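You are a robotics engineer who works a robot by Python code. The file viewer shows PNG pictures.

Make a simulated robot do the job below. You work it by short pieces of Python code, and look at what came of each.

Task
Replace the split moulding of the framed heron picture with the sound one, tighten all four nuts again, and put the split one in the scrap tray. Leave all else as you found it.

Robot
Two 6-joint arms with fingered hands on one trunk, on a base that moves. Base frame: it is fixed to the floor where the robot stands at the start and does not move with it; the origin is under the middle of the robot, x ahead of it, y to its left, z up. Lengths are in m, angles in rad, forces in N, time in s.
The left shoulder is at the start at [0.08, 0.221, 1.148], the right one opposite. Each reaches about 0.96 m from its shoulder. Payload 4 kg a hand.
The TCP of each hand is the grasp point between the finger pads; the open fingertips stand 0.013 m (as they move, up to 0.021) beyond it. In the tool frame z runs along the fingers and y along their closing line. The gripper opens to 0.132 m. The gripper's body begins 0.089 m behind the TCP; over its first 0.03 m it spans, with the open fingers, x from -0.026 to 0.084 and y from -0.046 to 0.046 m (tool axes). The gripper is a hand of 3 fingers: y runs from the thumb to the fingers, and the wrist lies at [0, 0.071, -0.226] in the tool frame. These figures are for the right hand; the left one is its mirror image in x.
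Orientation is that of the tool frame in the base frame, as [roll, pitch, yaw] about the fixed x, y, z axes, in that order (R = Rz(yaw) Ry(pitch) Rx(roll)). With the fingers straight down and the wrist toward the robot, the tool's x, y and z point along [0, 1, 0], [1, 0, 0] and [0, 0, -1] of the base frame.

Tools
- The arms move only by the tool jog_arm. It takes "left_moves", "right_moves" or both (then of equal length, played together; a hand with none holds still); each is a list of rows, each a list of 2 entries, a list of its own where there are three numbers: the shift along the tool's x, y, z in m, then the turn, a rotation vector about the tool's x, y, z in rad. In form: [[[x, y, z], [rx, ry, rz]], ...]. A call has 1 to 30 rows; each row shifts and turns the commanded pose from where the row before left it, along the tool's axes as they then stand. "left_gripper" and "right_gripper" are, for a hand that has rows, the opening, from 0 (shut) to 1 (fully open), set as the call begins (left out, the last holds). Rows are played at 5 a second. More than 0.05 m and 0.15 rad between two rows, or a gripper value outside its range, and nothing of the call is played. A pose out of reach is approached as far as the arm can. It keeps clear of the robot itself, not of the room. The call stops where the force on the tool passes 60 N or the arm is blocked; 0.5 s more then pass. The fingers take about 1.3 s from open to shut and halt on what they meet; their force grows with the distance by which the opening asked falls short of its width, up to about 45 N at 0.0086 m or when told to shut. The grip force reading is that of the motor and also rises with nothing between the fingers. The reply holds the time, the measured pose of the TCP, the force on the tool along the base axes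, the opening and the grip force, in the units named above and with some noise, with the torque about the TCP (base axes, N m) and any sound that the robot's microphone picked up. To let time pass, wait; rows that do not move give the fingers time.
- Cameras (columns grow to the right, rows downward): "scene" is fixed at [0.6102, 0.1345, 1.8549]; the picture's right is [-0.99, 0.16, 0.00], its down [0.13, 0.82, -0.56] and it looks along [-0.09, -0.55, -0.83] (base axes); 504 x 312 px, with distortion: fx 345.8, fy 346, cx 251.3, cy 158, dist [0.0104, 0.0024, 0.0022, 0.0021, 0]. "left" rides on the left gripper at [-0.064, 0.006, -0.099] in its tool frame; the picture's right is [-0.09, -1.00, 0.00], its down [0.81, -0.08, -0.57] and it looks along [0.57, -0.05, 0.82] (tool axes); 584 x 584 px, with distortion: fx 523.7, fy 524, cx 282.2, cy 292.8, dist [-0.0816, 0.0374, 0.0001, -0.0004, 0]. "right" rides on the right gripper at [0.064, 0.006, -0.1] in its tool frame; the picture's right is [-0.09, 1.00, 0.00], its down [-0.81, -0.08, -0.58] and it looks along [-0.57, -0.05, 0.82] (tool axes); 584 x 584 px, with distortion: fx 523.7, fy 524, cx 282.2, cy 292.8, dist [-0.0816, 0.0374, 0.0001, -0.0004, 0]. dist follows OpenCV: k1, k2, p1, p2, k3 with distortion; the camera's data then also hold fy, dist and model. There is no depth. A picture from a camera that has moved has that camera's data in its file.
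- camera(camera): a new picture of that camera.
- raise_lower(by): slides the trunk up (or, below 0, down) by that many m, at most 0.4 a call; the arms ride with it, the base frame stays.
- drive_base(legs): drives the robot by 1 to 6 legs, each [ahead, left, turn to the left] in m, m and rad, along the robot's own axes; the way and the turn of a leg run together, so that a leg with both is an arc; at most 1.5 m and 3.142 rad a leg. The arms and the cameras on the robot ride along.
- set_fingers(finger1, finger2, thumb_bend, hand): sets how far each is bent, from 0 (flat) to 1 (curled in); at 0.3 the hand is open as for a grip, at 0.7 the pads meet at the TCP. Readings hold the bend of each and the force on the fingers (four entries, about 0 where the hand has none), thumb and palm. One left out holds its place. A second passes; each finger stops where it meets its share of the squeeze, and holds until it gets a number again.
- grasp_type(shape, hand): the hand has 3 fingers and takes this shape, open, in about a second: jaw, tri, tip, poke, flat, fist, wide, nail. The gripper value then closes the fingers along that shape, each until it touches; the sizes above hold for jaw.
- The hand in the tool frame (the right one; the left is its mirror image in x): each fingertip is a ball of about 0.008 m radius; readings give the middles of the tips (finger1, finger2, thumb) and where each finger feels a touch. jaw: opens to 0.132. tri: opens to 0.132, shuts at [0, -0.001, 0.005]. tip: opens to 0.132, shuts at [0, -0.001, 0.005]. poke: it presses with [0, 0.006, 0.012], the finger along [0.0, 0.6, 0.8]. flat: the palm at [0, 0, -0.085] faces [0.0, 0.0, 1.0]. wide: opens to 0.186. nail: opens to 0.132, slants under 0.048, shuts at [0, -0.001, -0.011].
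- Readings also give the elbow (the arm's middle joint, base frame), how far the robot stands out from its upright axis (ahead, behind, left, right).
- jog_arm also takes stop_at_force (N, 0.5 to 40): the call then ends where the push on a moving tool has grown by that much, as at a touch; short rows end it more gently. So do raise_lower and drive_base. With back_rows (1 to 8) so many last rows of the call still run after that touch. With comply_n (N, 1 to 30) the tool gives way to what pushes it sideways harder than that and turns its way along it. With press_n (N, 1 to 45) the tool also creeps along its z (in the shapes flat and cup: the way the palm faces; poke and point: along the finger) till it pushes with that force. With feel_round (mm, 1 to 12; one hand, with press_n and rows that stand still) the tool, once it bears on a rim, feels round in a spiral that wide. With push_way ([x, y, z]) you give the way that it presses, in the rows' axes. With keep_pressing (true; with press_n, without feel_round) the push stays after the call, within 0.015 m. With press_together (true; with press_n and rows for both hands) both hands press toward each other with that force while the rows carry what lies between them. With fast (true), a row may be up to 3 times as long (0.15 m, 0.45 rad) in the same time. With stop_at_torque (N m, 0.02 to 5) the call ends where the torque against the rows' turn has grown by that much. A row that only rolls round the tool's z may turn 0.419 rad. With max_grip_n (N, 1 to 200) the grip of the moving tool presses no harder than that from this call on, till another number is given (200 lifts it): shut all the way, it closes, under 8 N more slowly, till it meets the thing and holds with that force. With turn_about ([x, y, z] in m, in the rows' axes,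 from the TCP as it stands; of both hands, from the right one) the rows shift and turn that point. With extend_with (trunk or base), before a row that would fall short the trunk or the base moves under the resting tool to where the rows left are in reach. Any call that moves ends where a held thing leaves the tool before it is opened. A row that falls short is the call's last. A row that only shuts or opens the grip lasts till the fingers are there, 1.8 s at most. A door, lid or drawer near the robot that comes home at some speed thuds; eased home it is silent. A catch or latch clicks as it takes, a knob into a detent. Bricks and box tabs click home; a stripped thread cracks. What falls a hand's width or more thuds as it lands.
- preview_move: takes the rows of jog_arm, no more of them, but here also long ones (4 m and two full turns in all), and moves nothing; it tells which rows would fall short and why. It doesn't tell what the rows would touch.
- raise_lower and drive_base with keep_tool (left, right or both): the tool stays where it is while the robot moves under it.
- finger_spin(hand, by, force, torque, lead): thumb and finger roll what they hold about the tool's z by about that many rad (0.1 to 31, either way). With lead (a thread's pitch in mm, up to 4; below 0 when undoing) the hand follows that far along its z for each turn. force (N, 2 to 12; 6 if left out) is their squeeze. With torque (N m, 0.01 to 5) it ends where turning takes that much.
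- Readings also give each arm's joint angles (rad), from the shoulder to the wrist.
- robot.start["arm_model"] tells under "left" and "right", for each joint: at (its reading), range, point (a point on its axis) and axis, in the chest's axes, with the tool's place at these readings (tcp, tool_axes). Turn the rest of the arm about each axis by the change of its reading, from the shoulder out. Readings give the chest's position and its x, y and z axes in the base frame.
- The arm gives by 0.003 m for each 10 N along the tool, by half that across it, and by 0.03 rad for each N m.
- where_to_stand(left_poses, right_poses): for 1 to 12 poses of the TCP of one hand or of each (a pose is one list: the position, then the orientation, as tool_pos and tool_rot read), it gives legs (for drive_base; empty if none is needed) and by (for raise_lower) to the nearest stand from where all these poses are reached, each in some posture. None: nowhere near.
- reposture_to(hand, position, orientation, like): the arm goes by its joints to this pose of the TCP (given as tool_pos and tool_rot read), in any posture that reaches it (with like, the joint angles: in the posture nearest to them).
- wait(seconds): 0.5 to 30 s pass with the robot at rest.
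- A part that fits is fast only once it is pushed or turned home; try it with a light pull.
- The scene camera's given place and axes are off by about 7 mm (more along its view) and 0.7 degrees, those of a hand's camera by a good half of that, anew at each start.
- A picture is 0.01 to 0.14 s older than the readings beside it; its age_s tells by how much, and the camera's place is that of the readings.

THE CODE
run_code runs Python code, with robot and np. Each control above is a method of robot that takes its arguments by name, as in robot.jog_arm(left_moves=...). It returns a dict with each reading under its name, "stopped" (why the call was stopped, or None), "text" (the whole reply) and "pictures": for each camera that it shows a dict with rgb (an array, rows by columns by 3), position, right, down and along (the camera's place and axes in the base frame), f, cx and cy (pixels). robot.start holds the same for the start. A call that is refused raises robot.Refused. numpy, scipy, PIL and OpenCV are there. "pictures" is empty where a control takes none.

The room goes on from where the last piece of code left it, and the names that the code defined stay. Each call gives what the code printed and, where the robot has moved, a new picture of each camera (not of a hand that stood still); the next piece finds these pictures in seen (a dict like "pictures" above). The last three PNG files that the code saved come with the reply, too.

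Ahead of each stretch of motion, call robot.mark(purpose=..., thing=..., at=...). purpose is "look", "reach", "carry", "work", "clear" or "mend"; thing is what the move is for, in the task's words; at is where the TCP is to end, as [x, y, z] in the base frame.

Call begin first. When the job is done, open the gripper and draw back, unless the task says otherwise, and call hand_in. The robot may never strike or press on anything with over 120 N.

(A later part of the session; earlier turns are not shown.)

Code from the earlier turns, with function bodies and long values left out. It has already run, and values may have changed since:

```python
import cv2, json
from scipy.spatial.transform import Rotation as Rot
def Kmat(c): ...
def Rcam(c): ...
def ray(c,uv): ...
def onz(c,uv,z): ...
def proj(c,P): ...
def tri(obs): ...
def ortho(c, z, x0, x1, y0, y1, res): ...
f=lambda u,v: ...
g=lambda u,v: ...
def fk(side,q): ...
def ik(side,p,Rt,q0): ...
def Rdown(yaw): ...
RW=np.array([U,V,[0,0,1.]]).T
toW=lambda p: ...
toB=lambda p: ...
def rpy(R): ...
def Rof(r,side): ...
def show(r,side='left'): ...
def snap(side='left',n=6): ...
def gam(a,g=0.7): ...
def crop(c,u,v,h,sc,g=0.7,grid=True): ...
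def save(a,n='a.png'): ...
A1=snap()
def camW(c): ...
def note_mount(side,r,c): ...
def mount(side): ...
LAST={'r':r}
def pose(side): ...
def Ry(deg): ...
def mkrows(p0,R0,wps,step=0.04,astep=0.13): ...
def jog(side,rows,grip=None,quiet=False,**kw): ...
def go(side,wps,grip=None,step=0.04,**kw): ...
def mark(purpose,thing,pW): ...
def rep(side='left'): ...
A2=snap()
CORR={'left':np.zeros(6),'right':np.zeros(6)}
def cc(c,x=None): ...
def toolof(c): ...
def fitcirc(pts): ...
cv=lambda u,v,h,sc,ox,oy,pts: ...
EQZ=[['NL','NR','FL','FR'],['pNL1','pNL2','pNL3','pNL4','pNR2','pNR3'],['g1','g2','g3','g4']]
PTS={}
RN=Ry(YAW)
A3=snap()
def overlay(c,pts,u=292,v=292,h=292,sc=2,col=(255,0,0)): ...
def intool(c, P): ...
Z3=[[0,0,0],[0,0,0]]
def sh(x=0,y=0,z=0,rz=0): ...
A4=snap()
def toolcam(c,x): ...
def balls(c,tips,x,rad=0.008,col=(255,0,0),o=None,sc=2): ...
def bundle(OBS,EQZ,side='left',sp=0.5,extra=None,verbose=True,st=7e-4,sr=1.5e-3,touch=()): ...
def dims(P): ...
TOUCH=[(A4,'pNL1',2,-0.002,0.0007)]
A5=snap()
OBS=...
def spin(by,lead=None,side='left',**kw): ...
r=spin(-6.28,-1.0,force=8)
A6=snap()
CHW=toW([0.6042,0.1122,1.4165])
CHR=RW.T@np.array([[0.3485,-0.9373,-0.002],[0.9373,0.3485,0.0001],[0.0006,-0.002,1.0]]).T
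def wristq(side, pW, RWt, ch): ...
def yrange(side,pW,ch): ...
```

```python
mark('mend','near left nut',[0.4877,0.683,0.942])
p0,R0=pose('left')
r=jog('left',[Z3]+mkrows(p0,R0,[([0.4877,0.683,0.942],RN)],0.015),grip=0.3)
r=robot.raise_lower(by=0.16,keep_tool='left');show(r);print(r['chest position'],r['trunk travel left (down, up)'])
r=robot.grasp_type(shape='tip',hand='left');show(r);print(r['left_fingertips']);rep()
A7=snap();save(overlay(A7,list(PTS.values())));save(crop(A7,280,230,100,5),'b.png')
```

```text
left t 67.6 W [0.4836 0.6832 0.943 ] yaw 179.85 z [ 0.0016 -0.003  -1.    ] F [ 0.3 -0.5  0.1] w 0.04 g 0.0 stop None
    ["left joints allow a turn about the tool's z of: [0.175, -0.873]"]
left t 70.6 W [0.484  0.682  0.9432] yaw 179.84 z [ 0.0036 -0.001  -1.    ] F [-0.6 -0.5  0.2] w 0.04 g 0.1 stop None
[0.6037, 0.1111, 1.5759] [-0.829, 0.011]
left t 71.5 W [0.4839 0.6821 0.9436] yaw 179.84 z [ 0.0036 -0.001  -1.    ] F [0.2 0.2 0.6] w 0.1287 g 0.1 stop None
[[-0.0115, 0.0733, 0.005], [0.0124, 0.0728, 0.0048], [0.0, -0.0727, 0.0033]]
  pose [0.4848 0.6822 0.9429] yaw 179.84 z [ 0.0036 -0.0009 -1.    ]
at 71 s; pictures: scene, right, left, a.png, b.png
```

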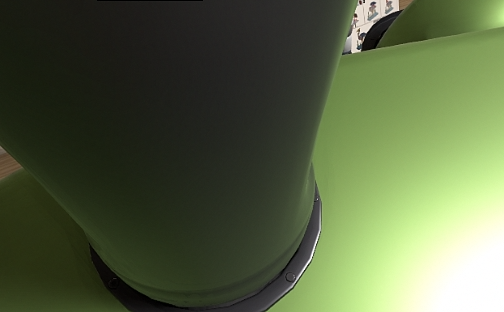

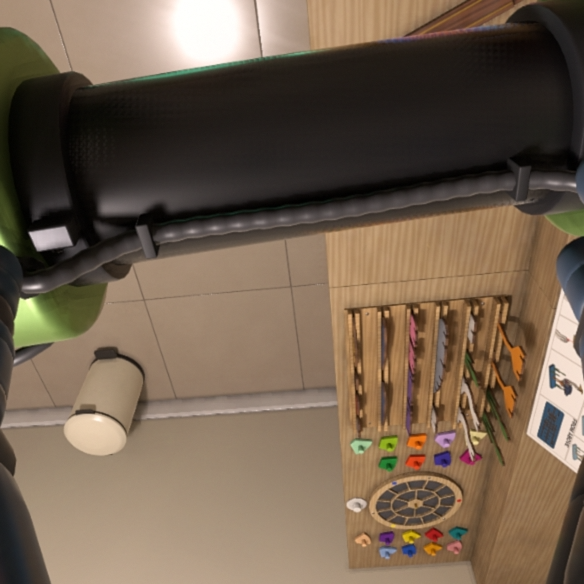

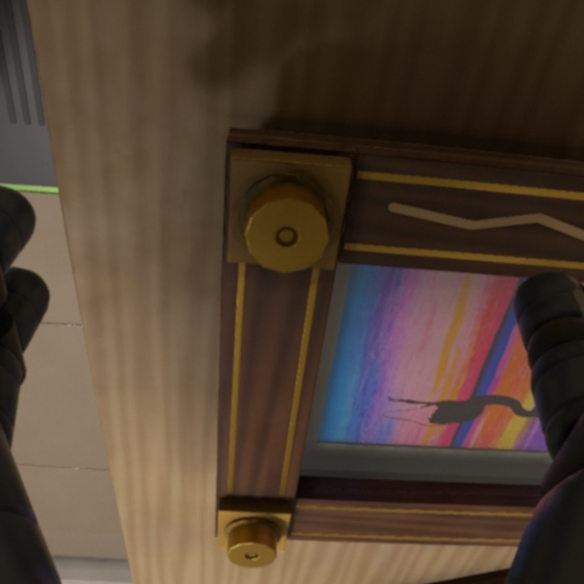

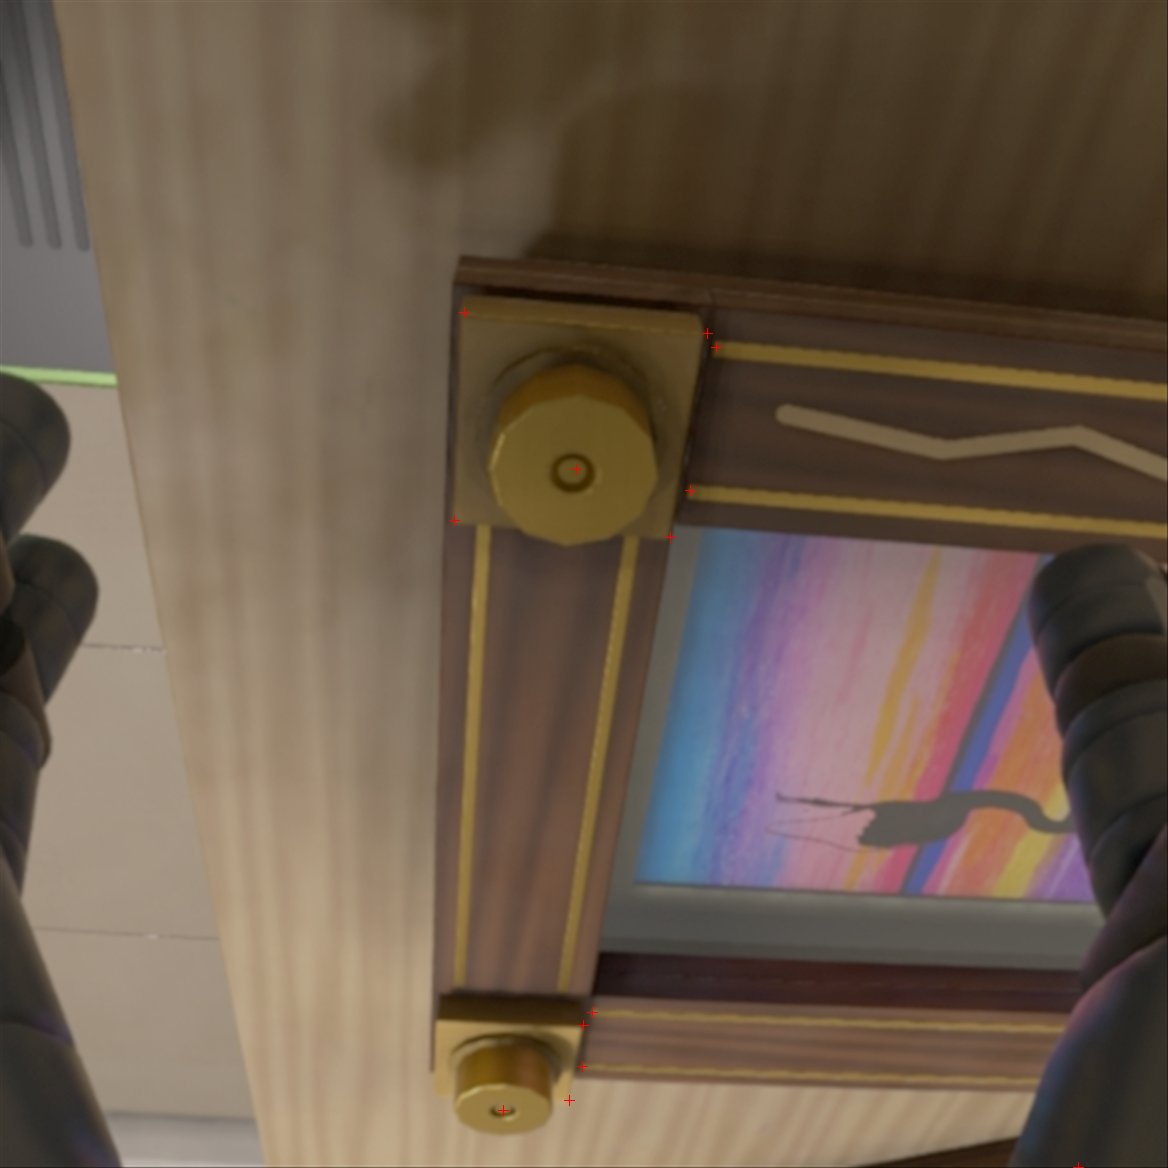

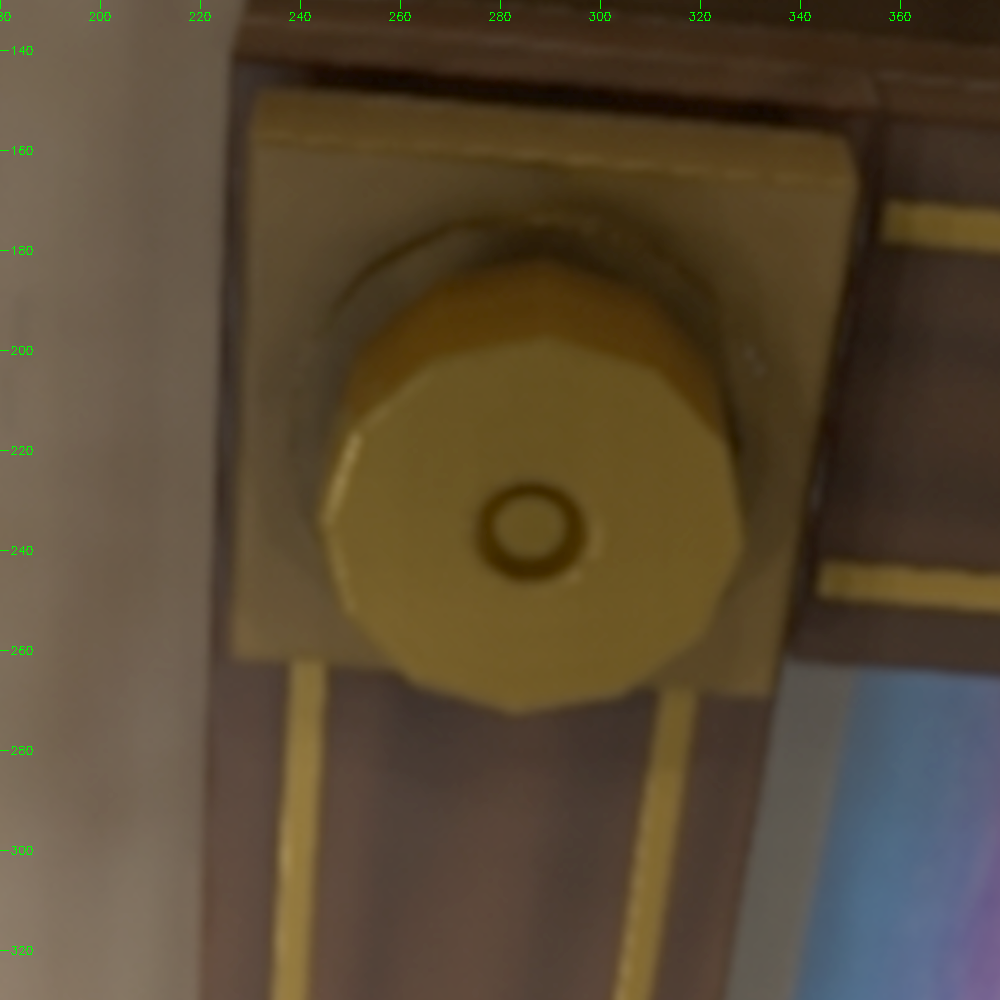

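```python
from scipy.ndimage import map_coordinates,gaussian_filter,gaussian_filter1d
def Rz(a): return Rot.from_rotvec([0,0,a]).as_matrix()
def seg(a,b,kind,w=0,n=None,ds=0.004):
    a=np.array(a,float);b=np.array(b,float);L=np.linalg.norm(b-a);n=n or max(3,int(L/ds));t=(b-a)/L
    return [(a+(b-a)*(i+.5)/n,t,kind,w) for i in range(n)]
def ring(cn,rad,kind,w=0,n=24,a0=0,a1=360):
    return [(np.array(cn)+rad*np.array([np.cos(a),np.sin(a),0]),np.array([-np.sin(a),np.cos(a),0]),kind,w) for a in np.radians(np.linspace(a0,a1,n,endpoint=False))]
def square(cn,h,kind='edge',hy=None):
    hy=hy or h;c=np.array(cn,float);q=[c+[h,hy,0],c+[-h,hy,0],c+[-h,-hy,0],c+[h,-hy,0]]
    return sum([seg(q[i]*.95+q[(i+1)%4]*.05,q[i]*.05+q[(i+1)%4]*.95,kind,ds=0.003) for i in range(4)],[])
STUD={'NL':(-.115,.09),'FL':(.115,.09),'NR':(-.115,-.09),'FR':(.115,-.09)}
ZP,ZN=0.0079,0.0205   # plate top and nut top over the mouldings' top
def m_long(y,z=0): return sum([seg([-.093,y+d,z],[.093,y+d,z],'gold',0.003) for d in(-.013,.013)],[])
def m_short(x,z=0): return sum([seg([x+d,-.068,z],[x+d,.068,z],'gold',0.003) for d in(-.013,.013)],[])
def fingermask(c):
    a=gaussian_filter(c['rgb'].astype(float),(1.5,1.5,0));m=((a[...,0]-a[...,2])<0.22*a[...,0])&(a.max(2)<95)
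    m=cv2.morphologyEx(m.astype(np.uint8),cv2.MORPH_OPEN,np.ones((9,9),np.uint8));return cv2.dilate(m,np.ones((7,7),np.uint8))>0
def track(c,model,p0,R0,sp=(0.003,)*3,sr=(0.002,0.002,0.01),radii=(12,7,4,2.5,2.5),mask=True,verbose=True,coarse=0):
    """pose (tool frame) of an object whose model edges are given; p0,R0 = first guess in the tool frame"""
    ct=toolcam(c,CORR[c['side']]);img=gaussian_filter(c['rgb'].astype(float),(0.7,0.7,0));Lg=np.log(img+12)
    gold=Lg[...,1]-Lg[...,2]+0.5*Lg[...,1];grey=Lg.mean(2)
    P=np.array([m[0] for m in model]);T=np.array([m[1] for m in model]);kind=np.array([m[2] for m in model]);Wd=np.array([m[3] for m in model])
    fm=fingermask(c) if mask is True else (mask if mask is not False else np.zeros((584,584),bool))
    N3=np.cross([0,0,1.],T);x=np.zeros(6);p0=np.array(p0,float)
    def tf(x): return p0+R0@x[:3],R0@Rot.from_rotvec(x[3:]).as_matrix()
    def pr(x,Q):
        p,R=tf(x);return proj(ct,p+Q@R.T)
    for it,rad in enumerate(radii):
        p,R=tf(x);Xc=(p+P@R.T-ct['position'])@Rcam(ct)
        uv=pr(x,P);t2=pr(x,P+T*5e-4)-uv;t2/=np.linalg.norm(t2,axis=1,keepdims=True)+1e-9;n2=np.c_[-t2[:,1],t2[:,0]]
        wpx=np.abs(((pr(x,P+N3*Wd[:,None]/2)-pr(x,P-N3*Wd[:,None]/2))*n2).sum(1))
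        ok=(Xc[:,2]>0.02)&(np.abs(Xc[:,:2]).max(1)<0.7*Xc[:,2])&(uv.min(1)>5)&(uv.max(1)<578)
        idx=[];tg=[];wt=[]
        for i in np.where(ok)[0]:
            if fm[int(uv[i,1]),int(uv[i,0])]:continue
            ext=rad+wpx[i]+4;ss=np.arange(-ext,ext+.01,0.25)
            pts=uv[i]+ss[None,:,None]*n2[i]+np.array([-1.5,0,1.5])[:,None,None]*t2[i]
            co=[pts[...,1],pts[...,0]]
            if kind[i] in('gold','dark'):
                pf=map_coordinates(gold if kind[i]=='gold' else -grey,co,order=1,mode='nearest').mean(0);gd=gaussian_filter1d(pf,2,order=1)*4
                h=max(wpx[i]/2,1.0);a=np.interp(ss-h,ss,gd);b=-np.interp(ss+h,ss,gd);sc_=np.sqrt(np.clip(a,0,None)*np.clip(b,0,None));thr=0.02
            else:
                gd=np.array([gaussian_filter1d(map_coordinates(Lg[...,k],co,order=1,mode='nearest').mean(0),2,order=1)*4 for k in range(3)]);sc_=np.sqrt((gd**2).mean(0));thr=0.012
            lm=np.r_[False,(sc_[1:-1]>sc_[:-2])&(sc_[1:-1]>=sc_[2:]),False]&(np.abs(ss)<=rad)&(sc_>thr)
            if not lm.any():continue
            j=np.argmax(lm*np.minimum(sc_,0.12)*np.exp(-.5*(ss/rad)**2))
            idx.append(i);tg.append(uv[i]+ss[j]*n2[i]);wt.append(min(1,sc_[j]/0.05))
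        if len(idx)<6: print('track: too few');return p0,R0,None
        idx=np.array(idx);tg=np.array(tg);wt=np.array(wt);nn=n2[idx];w=wt.copy()
        for k in range(5):
            e=((pr(x,P[idx])-tg)*nn).sum(1);J=np.array([(((pr(x+np.eye(6)[j]*1e-4,P[idx])-tg)*nn).sum(1)-e)/1e-4 for j in range(6)]).T
            if k or it: w=wt/(1+(e/max(0.6,rad/5))**2)
            Pm=np.diag(1/np.r_[sp,sr]**2);A=J.T@(J*w[:,None])/1.5**2+Pm;x=x-np.linalg.solve(A,J.T@(w*e)/1.5**2+Pm@x)
    e=((pr(x,P[idx])-tg)*nn).sum(1)
    info=dict(uv=pr(x,P[ok]),tg=tg,e=e,sd=np.sqrt(np.diag(np.linalg.inv(A))),x=x)
    if verbose:print('  track n',len(idx),'/',ok.sum(),'inl',(np.abs(e)<1).sum(),'med',np.median(np.abs(e)).round(2),'dx',(x*1000).round(1),'sd',(info['sd']*1000).round(1))
    return tf(x)+(info,)
def draw(c,infos,u=292,v=292,h=292,sc=1.3,pts=()):
    o=crop(c,u,v,h,sc,grid=h<200)
    for inf in infos:
        if inf:
            for p in inf['uv']: cv2.circle(o,(int(round((p[0]-u+h)*sc)),int(round((p[1]-v+h)*sc))),1,(255,0,0),-1)
    if len(pts):
        for p in proj(toolcam(c,CORR[c['side']]),pts): cv2.drawMarker(o,(int(round((p[0]-u+h)*sc)),int(round((p[1]-v+h)*sc))),(0,255,255),cv2.MARKER_CROSS,10,1)
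    return o
FR_={'p':np.array([0.6000,0.5918,0.8932]),'R':Rz(np.radians(-0.28))}
HAVE={'plates':set(STUD),'long':{'L','R'},'short':{'N','F'}}
def framemodel():
    m=[]
    for k in HAVE['long']:m+=m_long(.09 if k=='L' else -.09)
    for k in HAVE['short']:m+=m_short(.115 if k=='F' else -.115)
    return m
def seeframe(c,model=None,**kw):
    tp,tR=toolof(c);p,R,inf=track(c,model or framemodel(),tR.T@(FR_['p']-tp),tR.T@FR_['R'],**kw)
    c['fp'],c['fR'],c['inf']=p,R,inf
    Rw=tR@R;c['Wp']=tp+tR@p
    c['tpF']=-R.T@p;c['tRF']=R.T
    print('  frame in W',c['Wp'],'yaw %.2f'%np.degrees(np.arctan2(Rw[1,0],Rw[0,0])),'| tcp in frame',c['tpF'],'yaw %.2f'%np.degrees(np.arctan2(R.T[1,1],R.T[0,1])))
    return p,R,inf
for c in(A1,A2,A3,A4,A5,A7):
    p,R,inf=seeframe(c);print('   NL top',p+R@np.r_[STUD['NL'],ZN],intool(c,PTS['NL']))
save(draw(A7,[inf],pts=[p+R@np.r_[STUD[k],ZN] for k in('NL','NR')]))
```

```text
track n 320 / 320 inl 318 med 0.1 dx [-0.5 -0.4 -0.3 -0.9 -0.4 -0.3] sd [0.1 0.1 0.2 1.4 1.8 1.3]
  frame in W [0.5995 0.5914 0.8929] yaw -0.30 | tcp in frame [0.0026 0.1048 0.1877] yaw -169.60
   NL top [-0.0065  0.1184  0.1672] [-0.0066  0.1183  0.167 ]
  track n 184 / 195 inl 184 med 0.08 dx [-0.7 -0.3 -0.9 -0.4  0.4  2.1] sd [0.1 0.2 0.3 1.8 1.7 1.7]
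  frame in W [0.5993 0.5915 0.8923] yaw -0.16 | tcp in frame [-0.1122  0.0833  0.0728] yaw -179.99
   NL top [-0.0068  0.0026  0.0523] [-0.0074  0.0024  0.0515]
  track n 123 / 130 inl 123 med 0.17 dx [ 0.6  0.2 -0.1 -1.2 -0.4  0.8] sd [0.1 0.3 0.3 1.7 1.8 1.6]
  frame in W [0.6006 0.592  0.8931] yaw -0.23 | tcp in frame [-0.1137  0.081   0.0163] yaw -179.92
   NL top [-0.0091  0.0013 -0.0042] [-0.0099  0.0013 -0.0049]
  track n 89 / 96 inl 89 med 0.07 dx [ 0.6 -1.6 -1.   0.  -0.   0.4] sd [0.1 0.3 0.5 2.  1.9 1.7]
  frame in W [0.6006 0.5902 0.8922] yaw -0.26 | tcp in frame [-0.1121  0.0824  0.0073] yaw -179.90
   NL top [-0.0077  0.0029 -0.0132] [-0.0087  0.0028 -0.0144]
  track n 88 / 99 inl 88 med 0.08 dx [ 1.2 -0.1 -1.7  0.   0.1  0.6] sd [0.1 0.4 0.5 2.  1.9 1.8]
  frame in W [0.6012 0.5917 0.8915] yaw -0.25 | tcp in frame [-0.1119  0.0909  0.0091] yaw -179.92
   NL top [ 0.0009  0.0031 -0.0114] [-0.0003  0.0031 -0.0128]
  track n 170 / 186 inl 170 med 0.09 dx [-0.2 -0.7 -0.7 -0.6 -0.2  1.9] sd [0.1 0.3 0.3 1.8 1.7 1.7]
  frame in W [0.5998 0.5911 0.8925] yaw -0.17 | tcp in frame [-0.1153  0.0907  0.0506] yaw -179.99
   NL top [ 0.0007 -0.0002  0.0301] [-0.0005 -0.0008  0.0292]
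at 71 s; pictures: a.png
```

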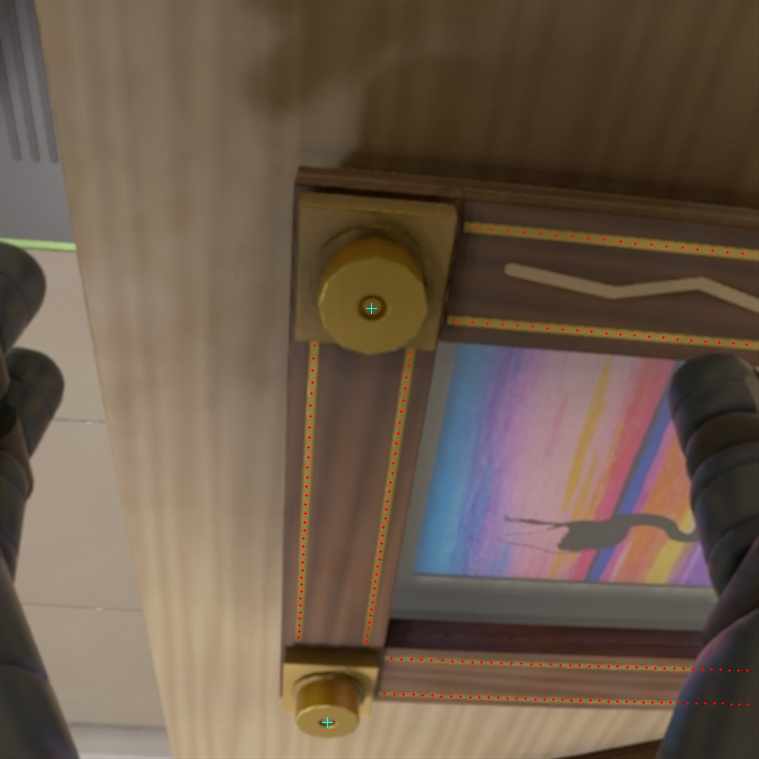

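```python
FR_={'p':np.array([0.6001,0.5913,0.8925]),'R':Rz(np.radians(-0.23))}
def nutpose(k,yaw,z,off=0.002):
    R=Ry(yaw);return np.r_[STUD[k],z]-off*R[:,1],R
def goF(c,wps,side='left',step=0.03,pre=[],post=[],**kw):
    return jog(side,pre+mkrows(c['tpF'],c['tRF'],wps,step)+post,**kw)
def F2W(p): return FR_['p']+FR_['R']@np.array(p)
pt,Rt=nutpose('NL',-186,0.0235)
mark('reach','near left nut',F2W(pt))
r=goF(A7,[(pt+[0,0,0.018],Rt,0.003),(pt,Rt,0.006)],grip=0.034/0.132);print(r['left_fingertips'],r['left_finger forces'])
pv=robot.preview_move(left_moves=[sh(rz=-0.1)]*24);print(pv['text'])
A8=snap();p,R,inf=seeframe(A8);print(p+R@np.r_[STUD['NL'],ZN])
save(balls(A8,r['left_fingertips'],CORR['left'])[300:900])
```

```text
left t 73.5 W [0.4862 0.6806 0.917 ] yaw 173.94 z [-0.0017 -0.0008 -1.    ] F [ 0.7  0.3 -0.5] w 0.032 g 0.0 stop None
    ["left joints allow a turn about the tool's z of: [0.175, -1.92]"]
[[-0.0119, 0.0226, 0.0037], [0.0124, 0.0217, 0.0041], [0.0005, -0.0222, 0.0027]] [0.0, 0.1, 0.0, 0.0, 0.0, 0.1]
left hand would fall short: row 20, 21, 22, 23, 24 (row 20: joint 5 at its end (1 is at the shoulder); short by 0.002 m and 0.052 rad; no clear posture reaches the last pose from here; it does with the base -0.141 m ahead and -0.141 to the left; it does with the tool turned by [-0.244, -0.07, 0.0] rad about the base axes; with extend_with the robot looks for a place from which the rows are in reach)
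left fingertips at the last pose, as now bent (base frame): [[0.786, -0.235, 0.912], [0.807, -0.246, 0.912], [0.818, -0.201, 0.913]]
  track n 112 / 140 inl 112 med 0.13 dx [-1.9  0.9 -0.5 -0.8  0.1  0.4] sd [0.1 0.3 0.3 1.8 1.9 1.8]
  frame in W [0.5982 0.5922 0.892 ] yaw -0.20 | tcp in frame [-0.1123  0.0891  0.023 ] yaw 174.20
[-0.0006  0.0028  0.0025]
at 74 s; pictures: scene, left, a.png
```

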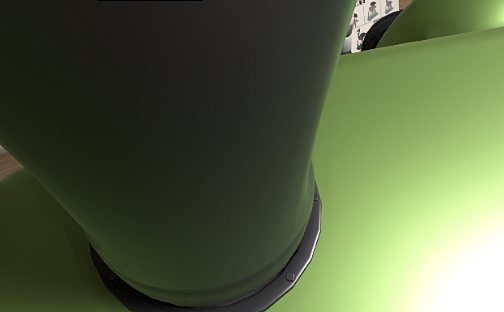

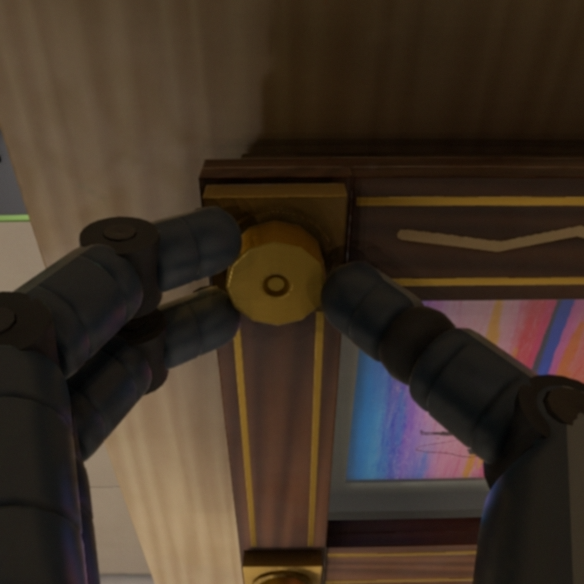

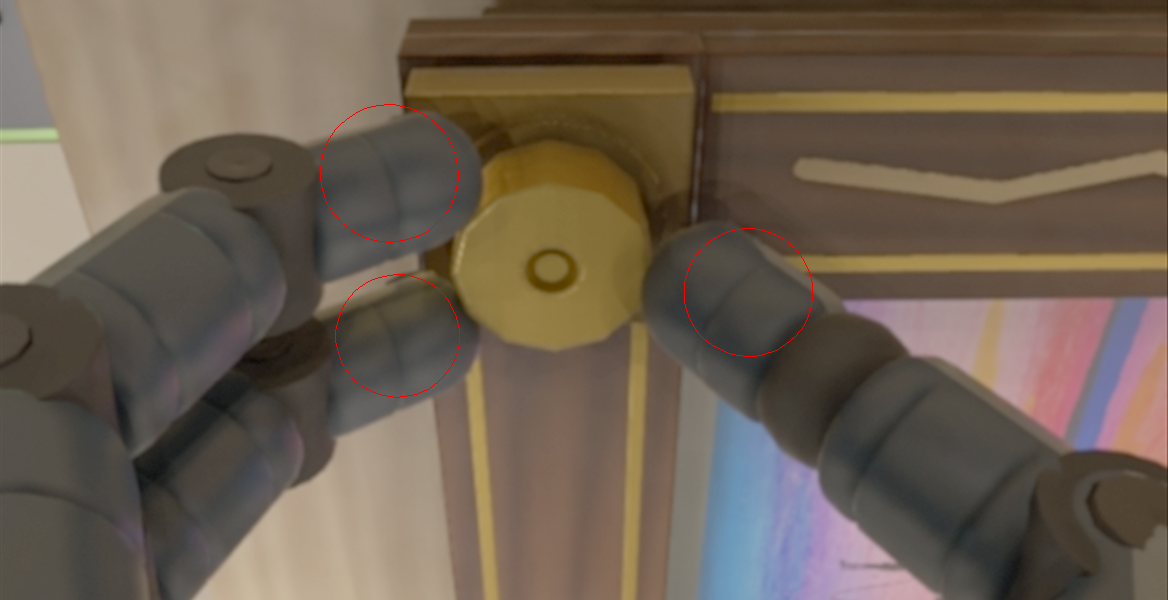

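```python
r=robot.wait(seconds=0.5);show(r);print(r['left_fingertips'],r['left_finger forces'],r['left_bend'])
A9=snap();p,R,inf=seeframe(A9);print(p+R@np.r_[STUD['NL'],ZN])
save(np.vstack([balls(A9,r['left_fingertips'],CORR['left'])[300:800],balls(A7,[[-0.012,0.073,0.005],[0.012,0.073,0.005],[0,-0.0727,0.0033]],CORR['left'])[300:750]]))
```

```text
left t 74.0 W [0.4858 0.6807 0.917 ] yaw 173.94 z [-0.0015  0.0012 -1.    ] F [-0.2 -0.   0.7] w 0.0339 g 0.1 stop None
[[-0.0119, 0.0249, 0.0045], [0.0119, 0.0243, 0.0046], [0.0006, -0.0256, 0.0036]] [0.1, 0.1, 0.0, 0.0, 0.0, 0.1] [0.6, 0.6, 0.6]
  track n 113 / 135 inl 113 med 0.15 dx [-1.4  0.7 -0.2 -0.8  0.1 -0.2] sd [0.1 0.3 0.3 1.8 1.9 1.7]
  frame in W [0.5987 0.592  0.8923] yaw -0.24 | tcp in frame [-0.1131  0.0894  0.0228] yaw 174.23
[-0.0004  0.0019  0.0023]
at 74 s; pictures: scene, a.png
```

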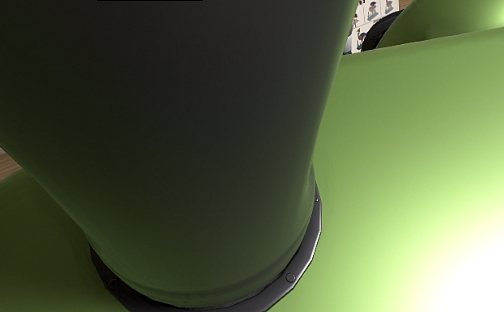

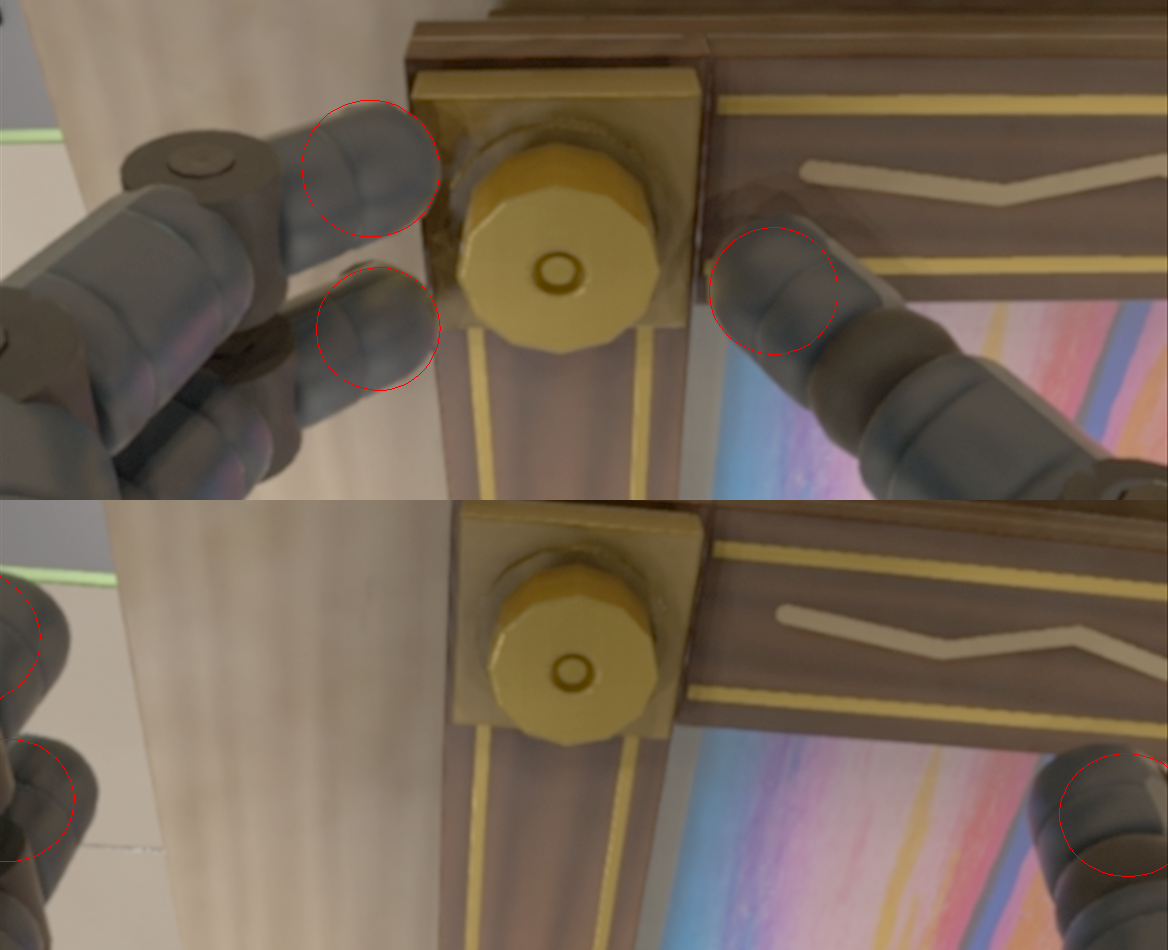

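```python
mark('work','near left nut',F2W(np.r_[STUD['NL'],0.021]))
r=jog('left',[sh(-0.0003,0,0.0017)])
r=jog('left',[Z3]*3,grip=0.0,max_grip_n=30);print(r['left_fingertips'],r['left_finger forces'],r.get('left_touch'),r['left_mean force'],r['left_ft_torque'])
B1=snap(n=2);p,R,inf=seeframe(B1);print(p+R@np.r_[STUD['NL'],ZN])
```

```text
left t 74.6 W [0.4866 0.6825 0.9143] yaw 173.94 z [-0.0015  0.0012 -1.    ] F [-1.8 -1.1 -0.3] w 0.0339 g 0.1 stop None
    ["left joints allow a turn about the tool's z of: [0.175, -1.92]"]
left t 76.1 W [0.4867 0.6823 0.9139] yaw 174.06 z [-0.0103  0.0031 -0.9999] F [ 1.3 -1.4 -0.2] w 0.0228 g 29.7 stop None
    ["left joints allow a turn about the tool's z of: [0.175, -1.92]"]
[[-0.0116, 0.0225, 0.0047], [0.0119, 0.0206, 0.0043], [0.0, -0.0157, 0.0025]] [13.6, 13.1, 0.1, 0.1, 27.6, 0.0] [[-0.0163, 0.0217, 0.0136], [0.0071, 0.0187, 0.0141], [0.0012, -0.0117, 0.0078]] [-0.12, 0.0, 0.04] [0.24, -0.02, 0.05]
  track n 111 / 127 inl 110 med 0.1 dx [-0.4 -0.1 -0.6 -0.6 -0.   0.9] sd [0.1 0.3 0.3 1.8 1.9 1.7]
  frame in W [0.5997 0.5912 0.8919] yaw -0.18 | tcp in frame [-0.1129  0.0899  0.0211] yaw 174.32
[0.0001 0.0021 0.0006]
at 76 s; pictures: scene, left
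```

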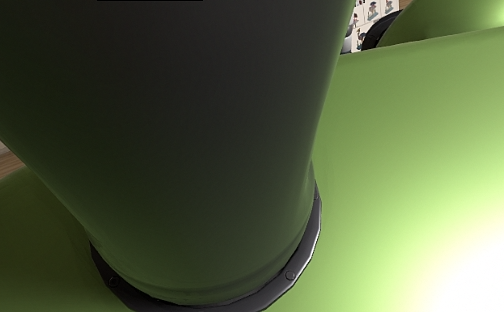

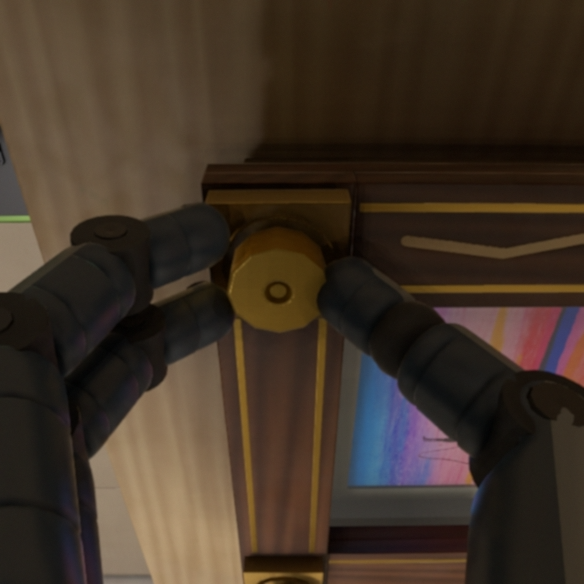

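```python
mark('mend','near left nut',F2W(np.r_[STUD['NL'],0.023]))
r=jog('left',[Z3,sh(z=-0.0018)],grip=0.031/0.132)
r=jog('left',[Z3]*2,grip=0.0,max_grip_n=25);print(r['left_fingertips'],r['left_finger forces'],r.get('left_touch'),r['left_mean force'],r['left_ft_torque'])
B2=snap(n=2);p,R,inf=seeframe(B2);print(p+R@np.r_[STUD['NL'],ZN])
```

```text
left t 77.5 W [0.4862 0.682  0.9166] yaw 173.94 z [-0.0015  0.0012 -1.    ] F [ 0.4 -0.5  0.9] w 0.0319 g 0.0 stop None
    ["left joints allow a turn about the tool's z of: [0.175, -1.92]"]
left t 78.9 W [0.4861 0.6819 0.9163] yaw 173.83 z [-0.0063  0.0027 -1.    ] F [ 0.4 -0.5  0.3] w 0.0171 g 24.7 stop None
    ["left joints allow a turn about the tool's z of: [0.175, -1.92]"]
[[-0.012, 0.016, 0.0049], [0.0124, 0.0168, 0.0047], [-0.0005, -0.0163, 0.0026]] [11.6, 11.6, 0.0, 0.0, 22.5, 0.0] [[-0.0059, 0.014, 0.0092], [0.0069, 0.0149, 0.0137], [-0.0021, -0.01, 0.0031]] [-0.21, 0.47, 0.24] [0.28, 0.07, -0.1]
  track n 109 / 129 inl 109 med 0.09 dx [-0.6 -0.6 -0.  -0.5  0.2 -0.9] sd [0.1 0.3 0.3 1.8 1.9 1.8]
  frame in W [0.5995 0.5907 0.8925] yaw -0.28 | tcp in frame [-0.1127  0.0902  0.0228] yaw 174.11
[0.0005 0.0022 0.0023]
at 79 s; pictures: scene, left
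```

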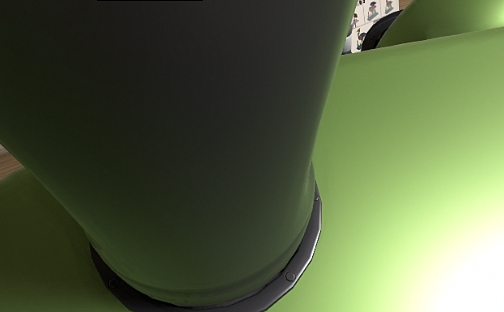

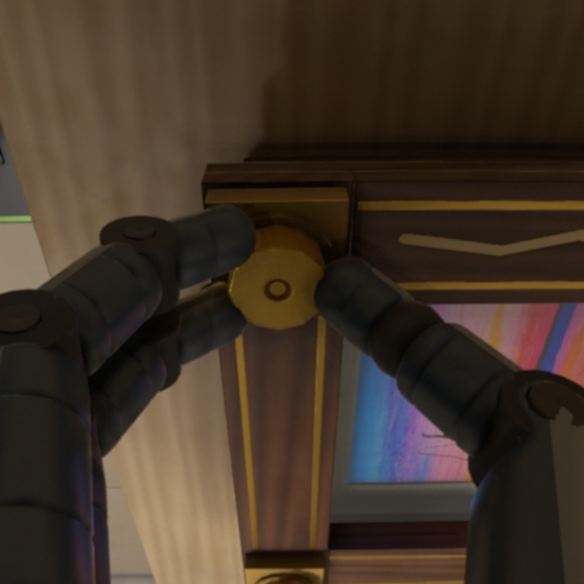

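```python
r=jog('left',[Z3,sh(0.0003,0,-0.0013)],grip=0.025/0.132)
r=jog('left',[Z3]*2,grip=0.0,max_grip_n=25);print(r['left_fingertips'],r['left_finger forces'],r.get('left_touch'),r['left_mean force'],r['left_ft_torque'])
B2=snap(n=2);p,R,inf=seeframe(B2);print(p+R@np.r_[STUD['NL'],ZN])
```

```text
left t 80.3 W [0.4869 0.6817 0.9176] yaw 173.94 z [-0.0016  0.0002 -1.    ] F [ 0.5  1.  -0.1] w 0.0231 g 0.1 stop None
    ["left joints allow a turn about the tool's z of: [0.175, -1.92]"]
left t 81.7 W [0.4867 0.6817 0.9173] yaw 173.66 z [-0.0085  0.0009 -1.    ] F [-0.6 -0.3  0.1] w 0.0157 g 25.4 stop None
    ["left joints allow a turn about the tool's z of: [0.175, -1.92]"]
[[-0.0115, 0.016, 0.0049], [0.0122, 0.0163, 0.0062], [0.0006, -0.0158, 0.0027]] [12.4, 12.4, 0.0, 0.1, 23.0, 0.0] [[-0.008, 0.0122, 0.0053], [0.0071, 0.0141, 0.0136], [-0.0005, -0.0107, 0.0028]] [-0.18, 0.11, 0.03] [0.14, 0.05, -0.13]
  track n 110 / 141 inl 109 med 0.11 dx [-1.  -1.2 -0.1 -0.5  0.  -0.8] sd [0.1 0.3 0.3 1.8 1.9 1.8]
  frame in W [0.5991 0.5901 0.8924] yaw -0.28 | tcp in frame [-0.1132  0.0898  0.024 ] yaw 174.08
[-0.0001  0.0018  0.0035]
at 82 s; pictures: scene
```

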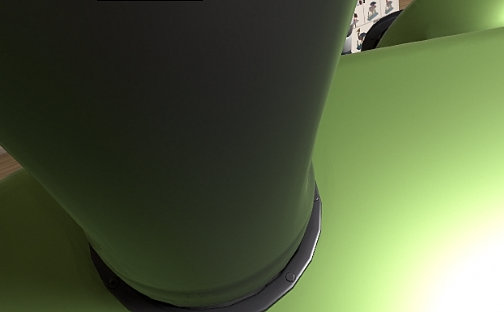

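```python
mark('work','near left nut',F2W(np.r_[STUD['NL'],0.024]))
r=jog('left',[sh(rz=-0.065)]*4+[Z3],turn_about=[0,0.002,0],stop_at_torque=0.8);print(r['left_fingertips'],r['left_finger forces'],r.get('left_touch'),r['left_ft_torque'])
B3=snap(n=4);p,R,inf=seeframe(B3);print(p+R@np.r_[STUD['NL'],ZN])
save(np.hstack([crop(B2,280,280,80,4),crop(B3,280,280,80,4)]))
```

```text
left t 83.2 W [0.4864 0.6819 0.9177] yaw -171.39 z [-0.0019  0.0017 -1.    ] F [-1.1 -1.1 -0.5] w 0.0158 g 25.3 stop None
    ["left joints allow a turn about the tool's z of: [0.524, -1.571]"]
[[-0.0121, 0.0145, 0.0051], [0.0122, 0.0163, 0.0062], [0.0006, -0.0158, 0.0027]] [13.2, 15.3, 0.0, 0.0, 20.9, 0.0] [[-0.0099, 0.0101, 0.0046], [0.0074, 0.0141, 0.0108], [0.0018, -0.0107, 0.0033]] [0.11, 0.15, -0.01]
  track n 115 / 130 inl 113 med 0.1 dx [-0.4  0.6  0.  -0.7 -0.3  3.4] sd [0.1 0.3 0.3 1.8 1.8 1.9]
  frame in W [0.5997 0.5919 0.8925] yaw -0.03 | tcp in frame [-0.1128  0.0909  0.0239] yaw -171.29
[0.0006 0.0023 0.0034]
at 83 s; pictures: scene, left, a.png
```

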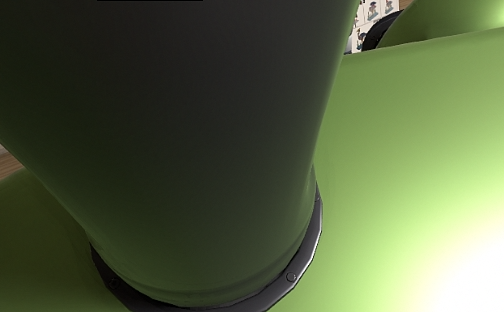

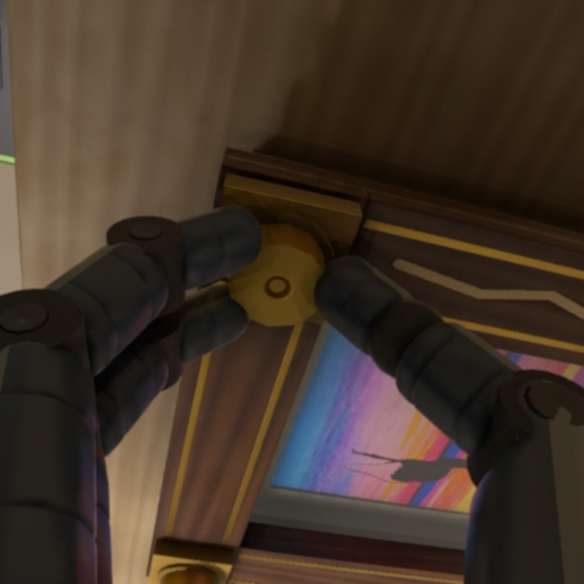

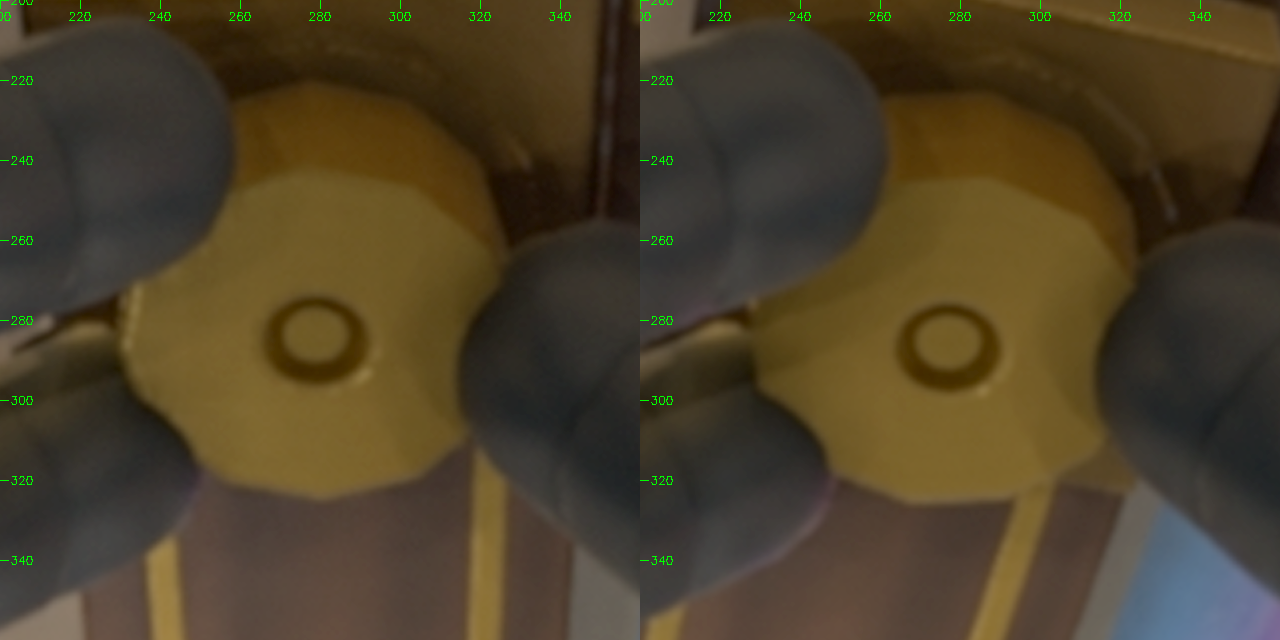

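```python
def warpF(c,cn,z,h=0.022,res=0.0001,Rp=None):
    # top view of plane z (frame coords) around cn; image up = +x(frame), left = +y
    p,R=Rp or (c['fp'],c['fR']);ct=toolcam(c,CORR[c['side']]);a=np.arange(h,-h,-res)
    X,Y=np.meshgrid(cn[0]+a,cn[1]+a,indexing='ij');P=np.stack([X.ravel(),Y.ravel(),np.full(X.size,z)],1)
    uv=proj(ct,p+P@R.T).reshape(X.shape+(2,)).astype(np.float32)
    return gam(cv2.remap(c['rgb'],uv[...,0],uv[...,1],cv2.INTER_CUBIC),0.6)
save(np.hstack([warpF(c,STUD['NL'],ZN,h=0.018) for c in(A3,A9,B2,B3)]))
print(r['text'])
```

```text
clock: 83.2
left_tool_pos: [0.8083, -0.2196, 0.9177]
left_tool_rot: [3.14, 0.002, -2.637]
left_ft_force: [-1.4, 0.7, -0.5]
left_ft_torque: [0.11, 0.15, -0.01]
left_width: 0.0158
left_grasp_force: 25.3
left_shape: tip
left_bend: [0.66, 0.65, 0.65]
left_finger forces: [13.2, 15.3, 0.0, 0.0, 20.9, 0.0]
left_fingertips: [[-0.0121, 0.0145, 0.0051], [0.0122, 0.0163, 0.0062], [0.0006, -0.0158, 0.0027]]
left_touch: [[-0.0099, 0.0101, 0.0046], [0.0074, 0.0141, 0.0108], [0.0018, -0.0107, 0.0033]]
left_joint angles: [-0.586, -0.258, 0.0, 1.763, -0.532, -1.018, -2.236]
left_elbow: [0.853, 0.1741, 1.203]
right_tool_pos: [0.4969, -0.2076, 1.6226]
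right_tool_rot: [-3.14, 0.0, 0.358]
right_ft_force: [0.5, 0.0, -0.1]
right_ft_torque: [0.01, -0.02, 0.01]
right_width: 0.1319
right_grasp_force: 0.0
right_shape: jaw
right_bend: [0.3, 0.3, 0.3]
right_finger forces: [0.0, 0.1, 0.0, 0.1, 0.1, 0.0]
right_fingertips: [[0.0111, 0.0735, 0.0044], [-0.012, 0.0742, 0.0053], [0.0001, -0.0749, 0.0044]]
right_joint angles: [-0.031, 1.337, 0.0, 2.274, -0.021, 1.974, 0.016]
right_elbow: [0.5659, -0.3856, 1.5251]
left joints allow a turn about the tool's z of: [0.524, -1.571]
trunk travel left (down, up): [-0.829, 0.011]
robot x, y, heading: [0.6067, 0.1134, -1.209]
stands out: [0.526, 0.29, 0.323, 0.295]
chest position: [0.6035, 0.1112, 1.5759]
chest axes: [[0.3486, -0.9373, -0.0019], [0.9373, 0.3486, 0.0002], [0.0005, -0.0019, 1.0]]
at 83 s; pictures: a.png
```

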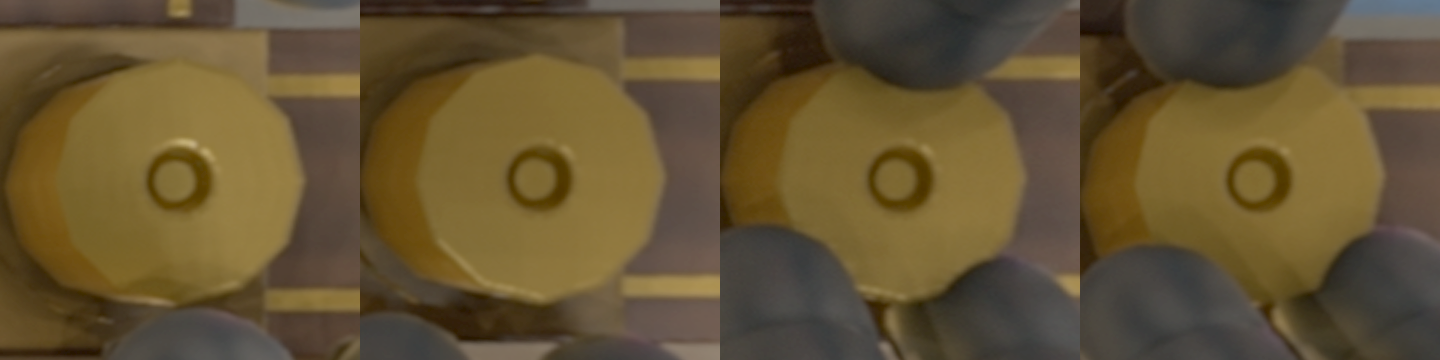

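```python
def tinfo(r,side='left'): print('    tips',r[side+'_fingertips'],'F',r[side+'_finger forces'],'touch',r.get(side+'_touch'),'T',toW(r[side+'_ft_torque']).round(2))
r=jog('left',[Z3,sh(0.0003,0,-0.0008)],grip=0.025/0.132)
r=jog('left',[Z3]*2,grip=0.0,max_grip_n=200);tinfo(r)
r=jog('left',[sh(rz=-0.065)]*4+[Z3],turn_about=[0,0.002,0],stop_at_torque=0.35);tinfo(r)
B4=snap(n=4);p,R,inf=seeframe(B4);print(p+R@np.r_[STUD['NL'],ZN])
save(np.hstack([warpF(c,STUD['NL'],ZN,h=0.018) for c in(B3,B4)]))
```

```text
left t 84.5 W [0.4862 0.6824 0.9168] yaw -171.27 z [ 0.0013  0.0022 -1.    ] F [-0.2  0.1  0.6] w 0.0255 g 0.1 stop None
    ["left joints allow a turn about the tool's z of: [0.524, -1.571]"]
left t 85.8 W [0.486  0.6818 0.9168] yaw -170.93 z [ 0.0003  0.0021 -1.    ] F [ 3.4  0.6 -0.4] w 0.0169 g 45.5 stop None
    ["left joints allow a turn about the tool's z of: [0.524, -1.571]"]
    tips [[-0.0119, 0.0154, 0.005], [0.0112, 0.0144, 0.0039], [-0.0007, -0.0142, 0.0018]] F [24.1, 25.1, 0.0, 0.0, 43.6, 0.0] touch [[-0.0092, 0.0121, 0.0043], [0.0084, 0.0126, 0.0051], [0.0005, -0.0088, 0.0033]] T [0.05 0.04 0.26]
left t 87.1 W [0.4867 0.6828 0.9196] yaw -157.01 z [ 0.0066  0.0039 -1.    ] F [-0.8  0.9  4.1] w 0.0151 g 45.3 stop None
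    ["left joints allow a turn about the tool's z of: [0.698, -1.396]"]
    tips [[-0.0132, 0.0142, 0.0048], [0.0122, 0.0118, 0.0044], [-0.0009, -0.0091, 0.0006]] F [31.8, 17.9, 0.0, 0.1, 40.6, 0.1] touch [[-0.0079, 0.0113, 0.0086], [0.0072, 0.01, 0.0091], [0.0025, -0.01, 0.0099]] T [ 0.04 -0.05 -0.22]
  track n 87 / 154 inl 87 med 0.07 dx [-0.7  1.8 -0.1 -0.   0.1  2.2] sd [0.2 0.3 0.3 1.9 1.9 2.2]
  frame in W [0.5994 0.5931 0.8924] yaw -0.11 | tcp in frame [-0.1132  0.0902  0.0273] yaw -156.69
[-0.0005  0.0018  0.0068]
at 87 s; pictures: scene, left, a.png
```

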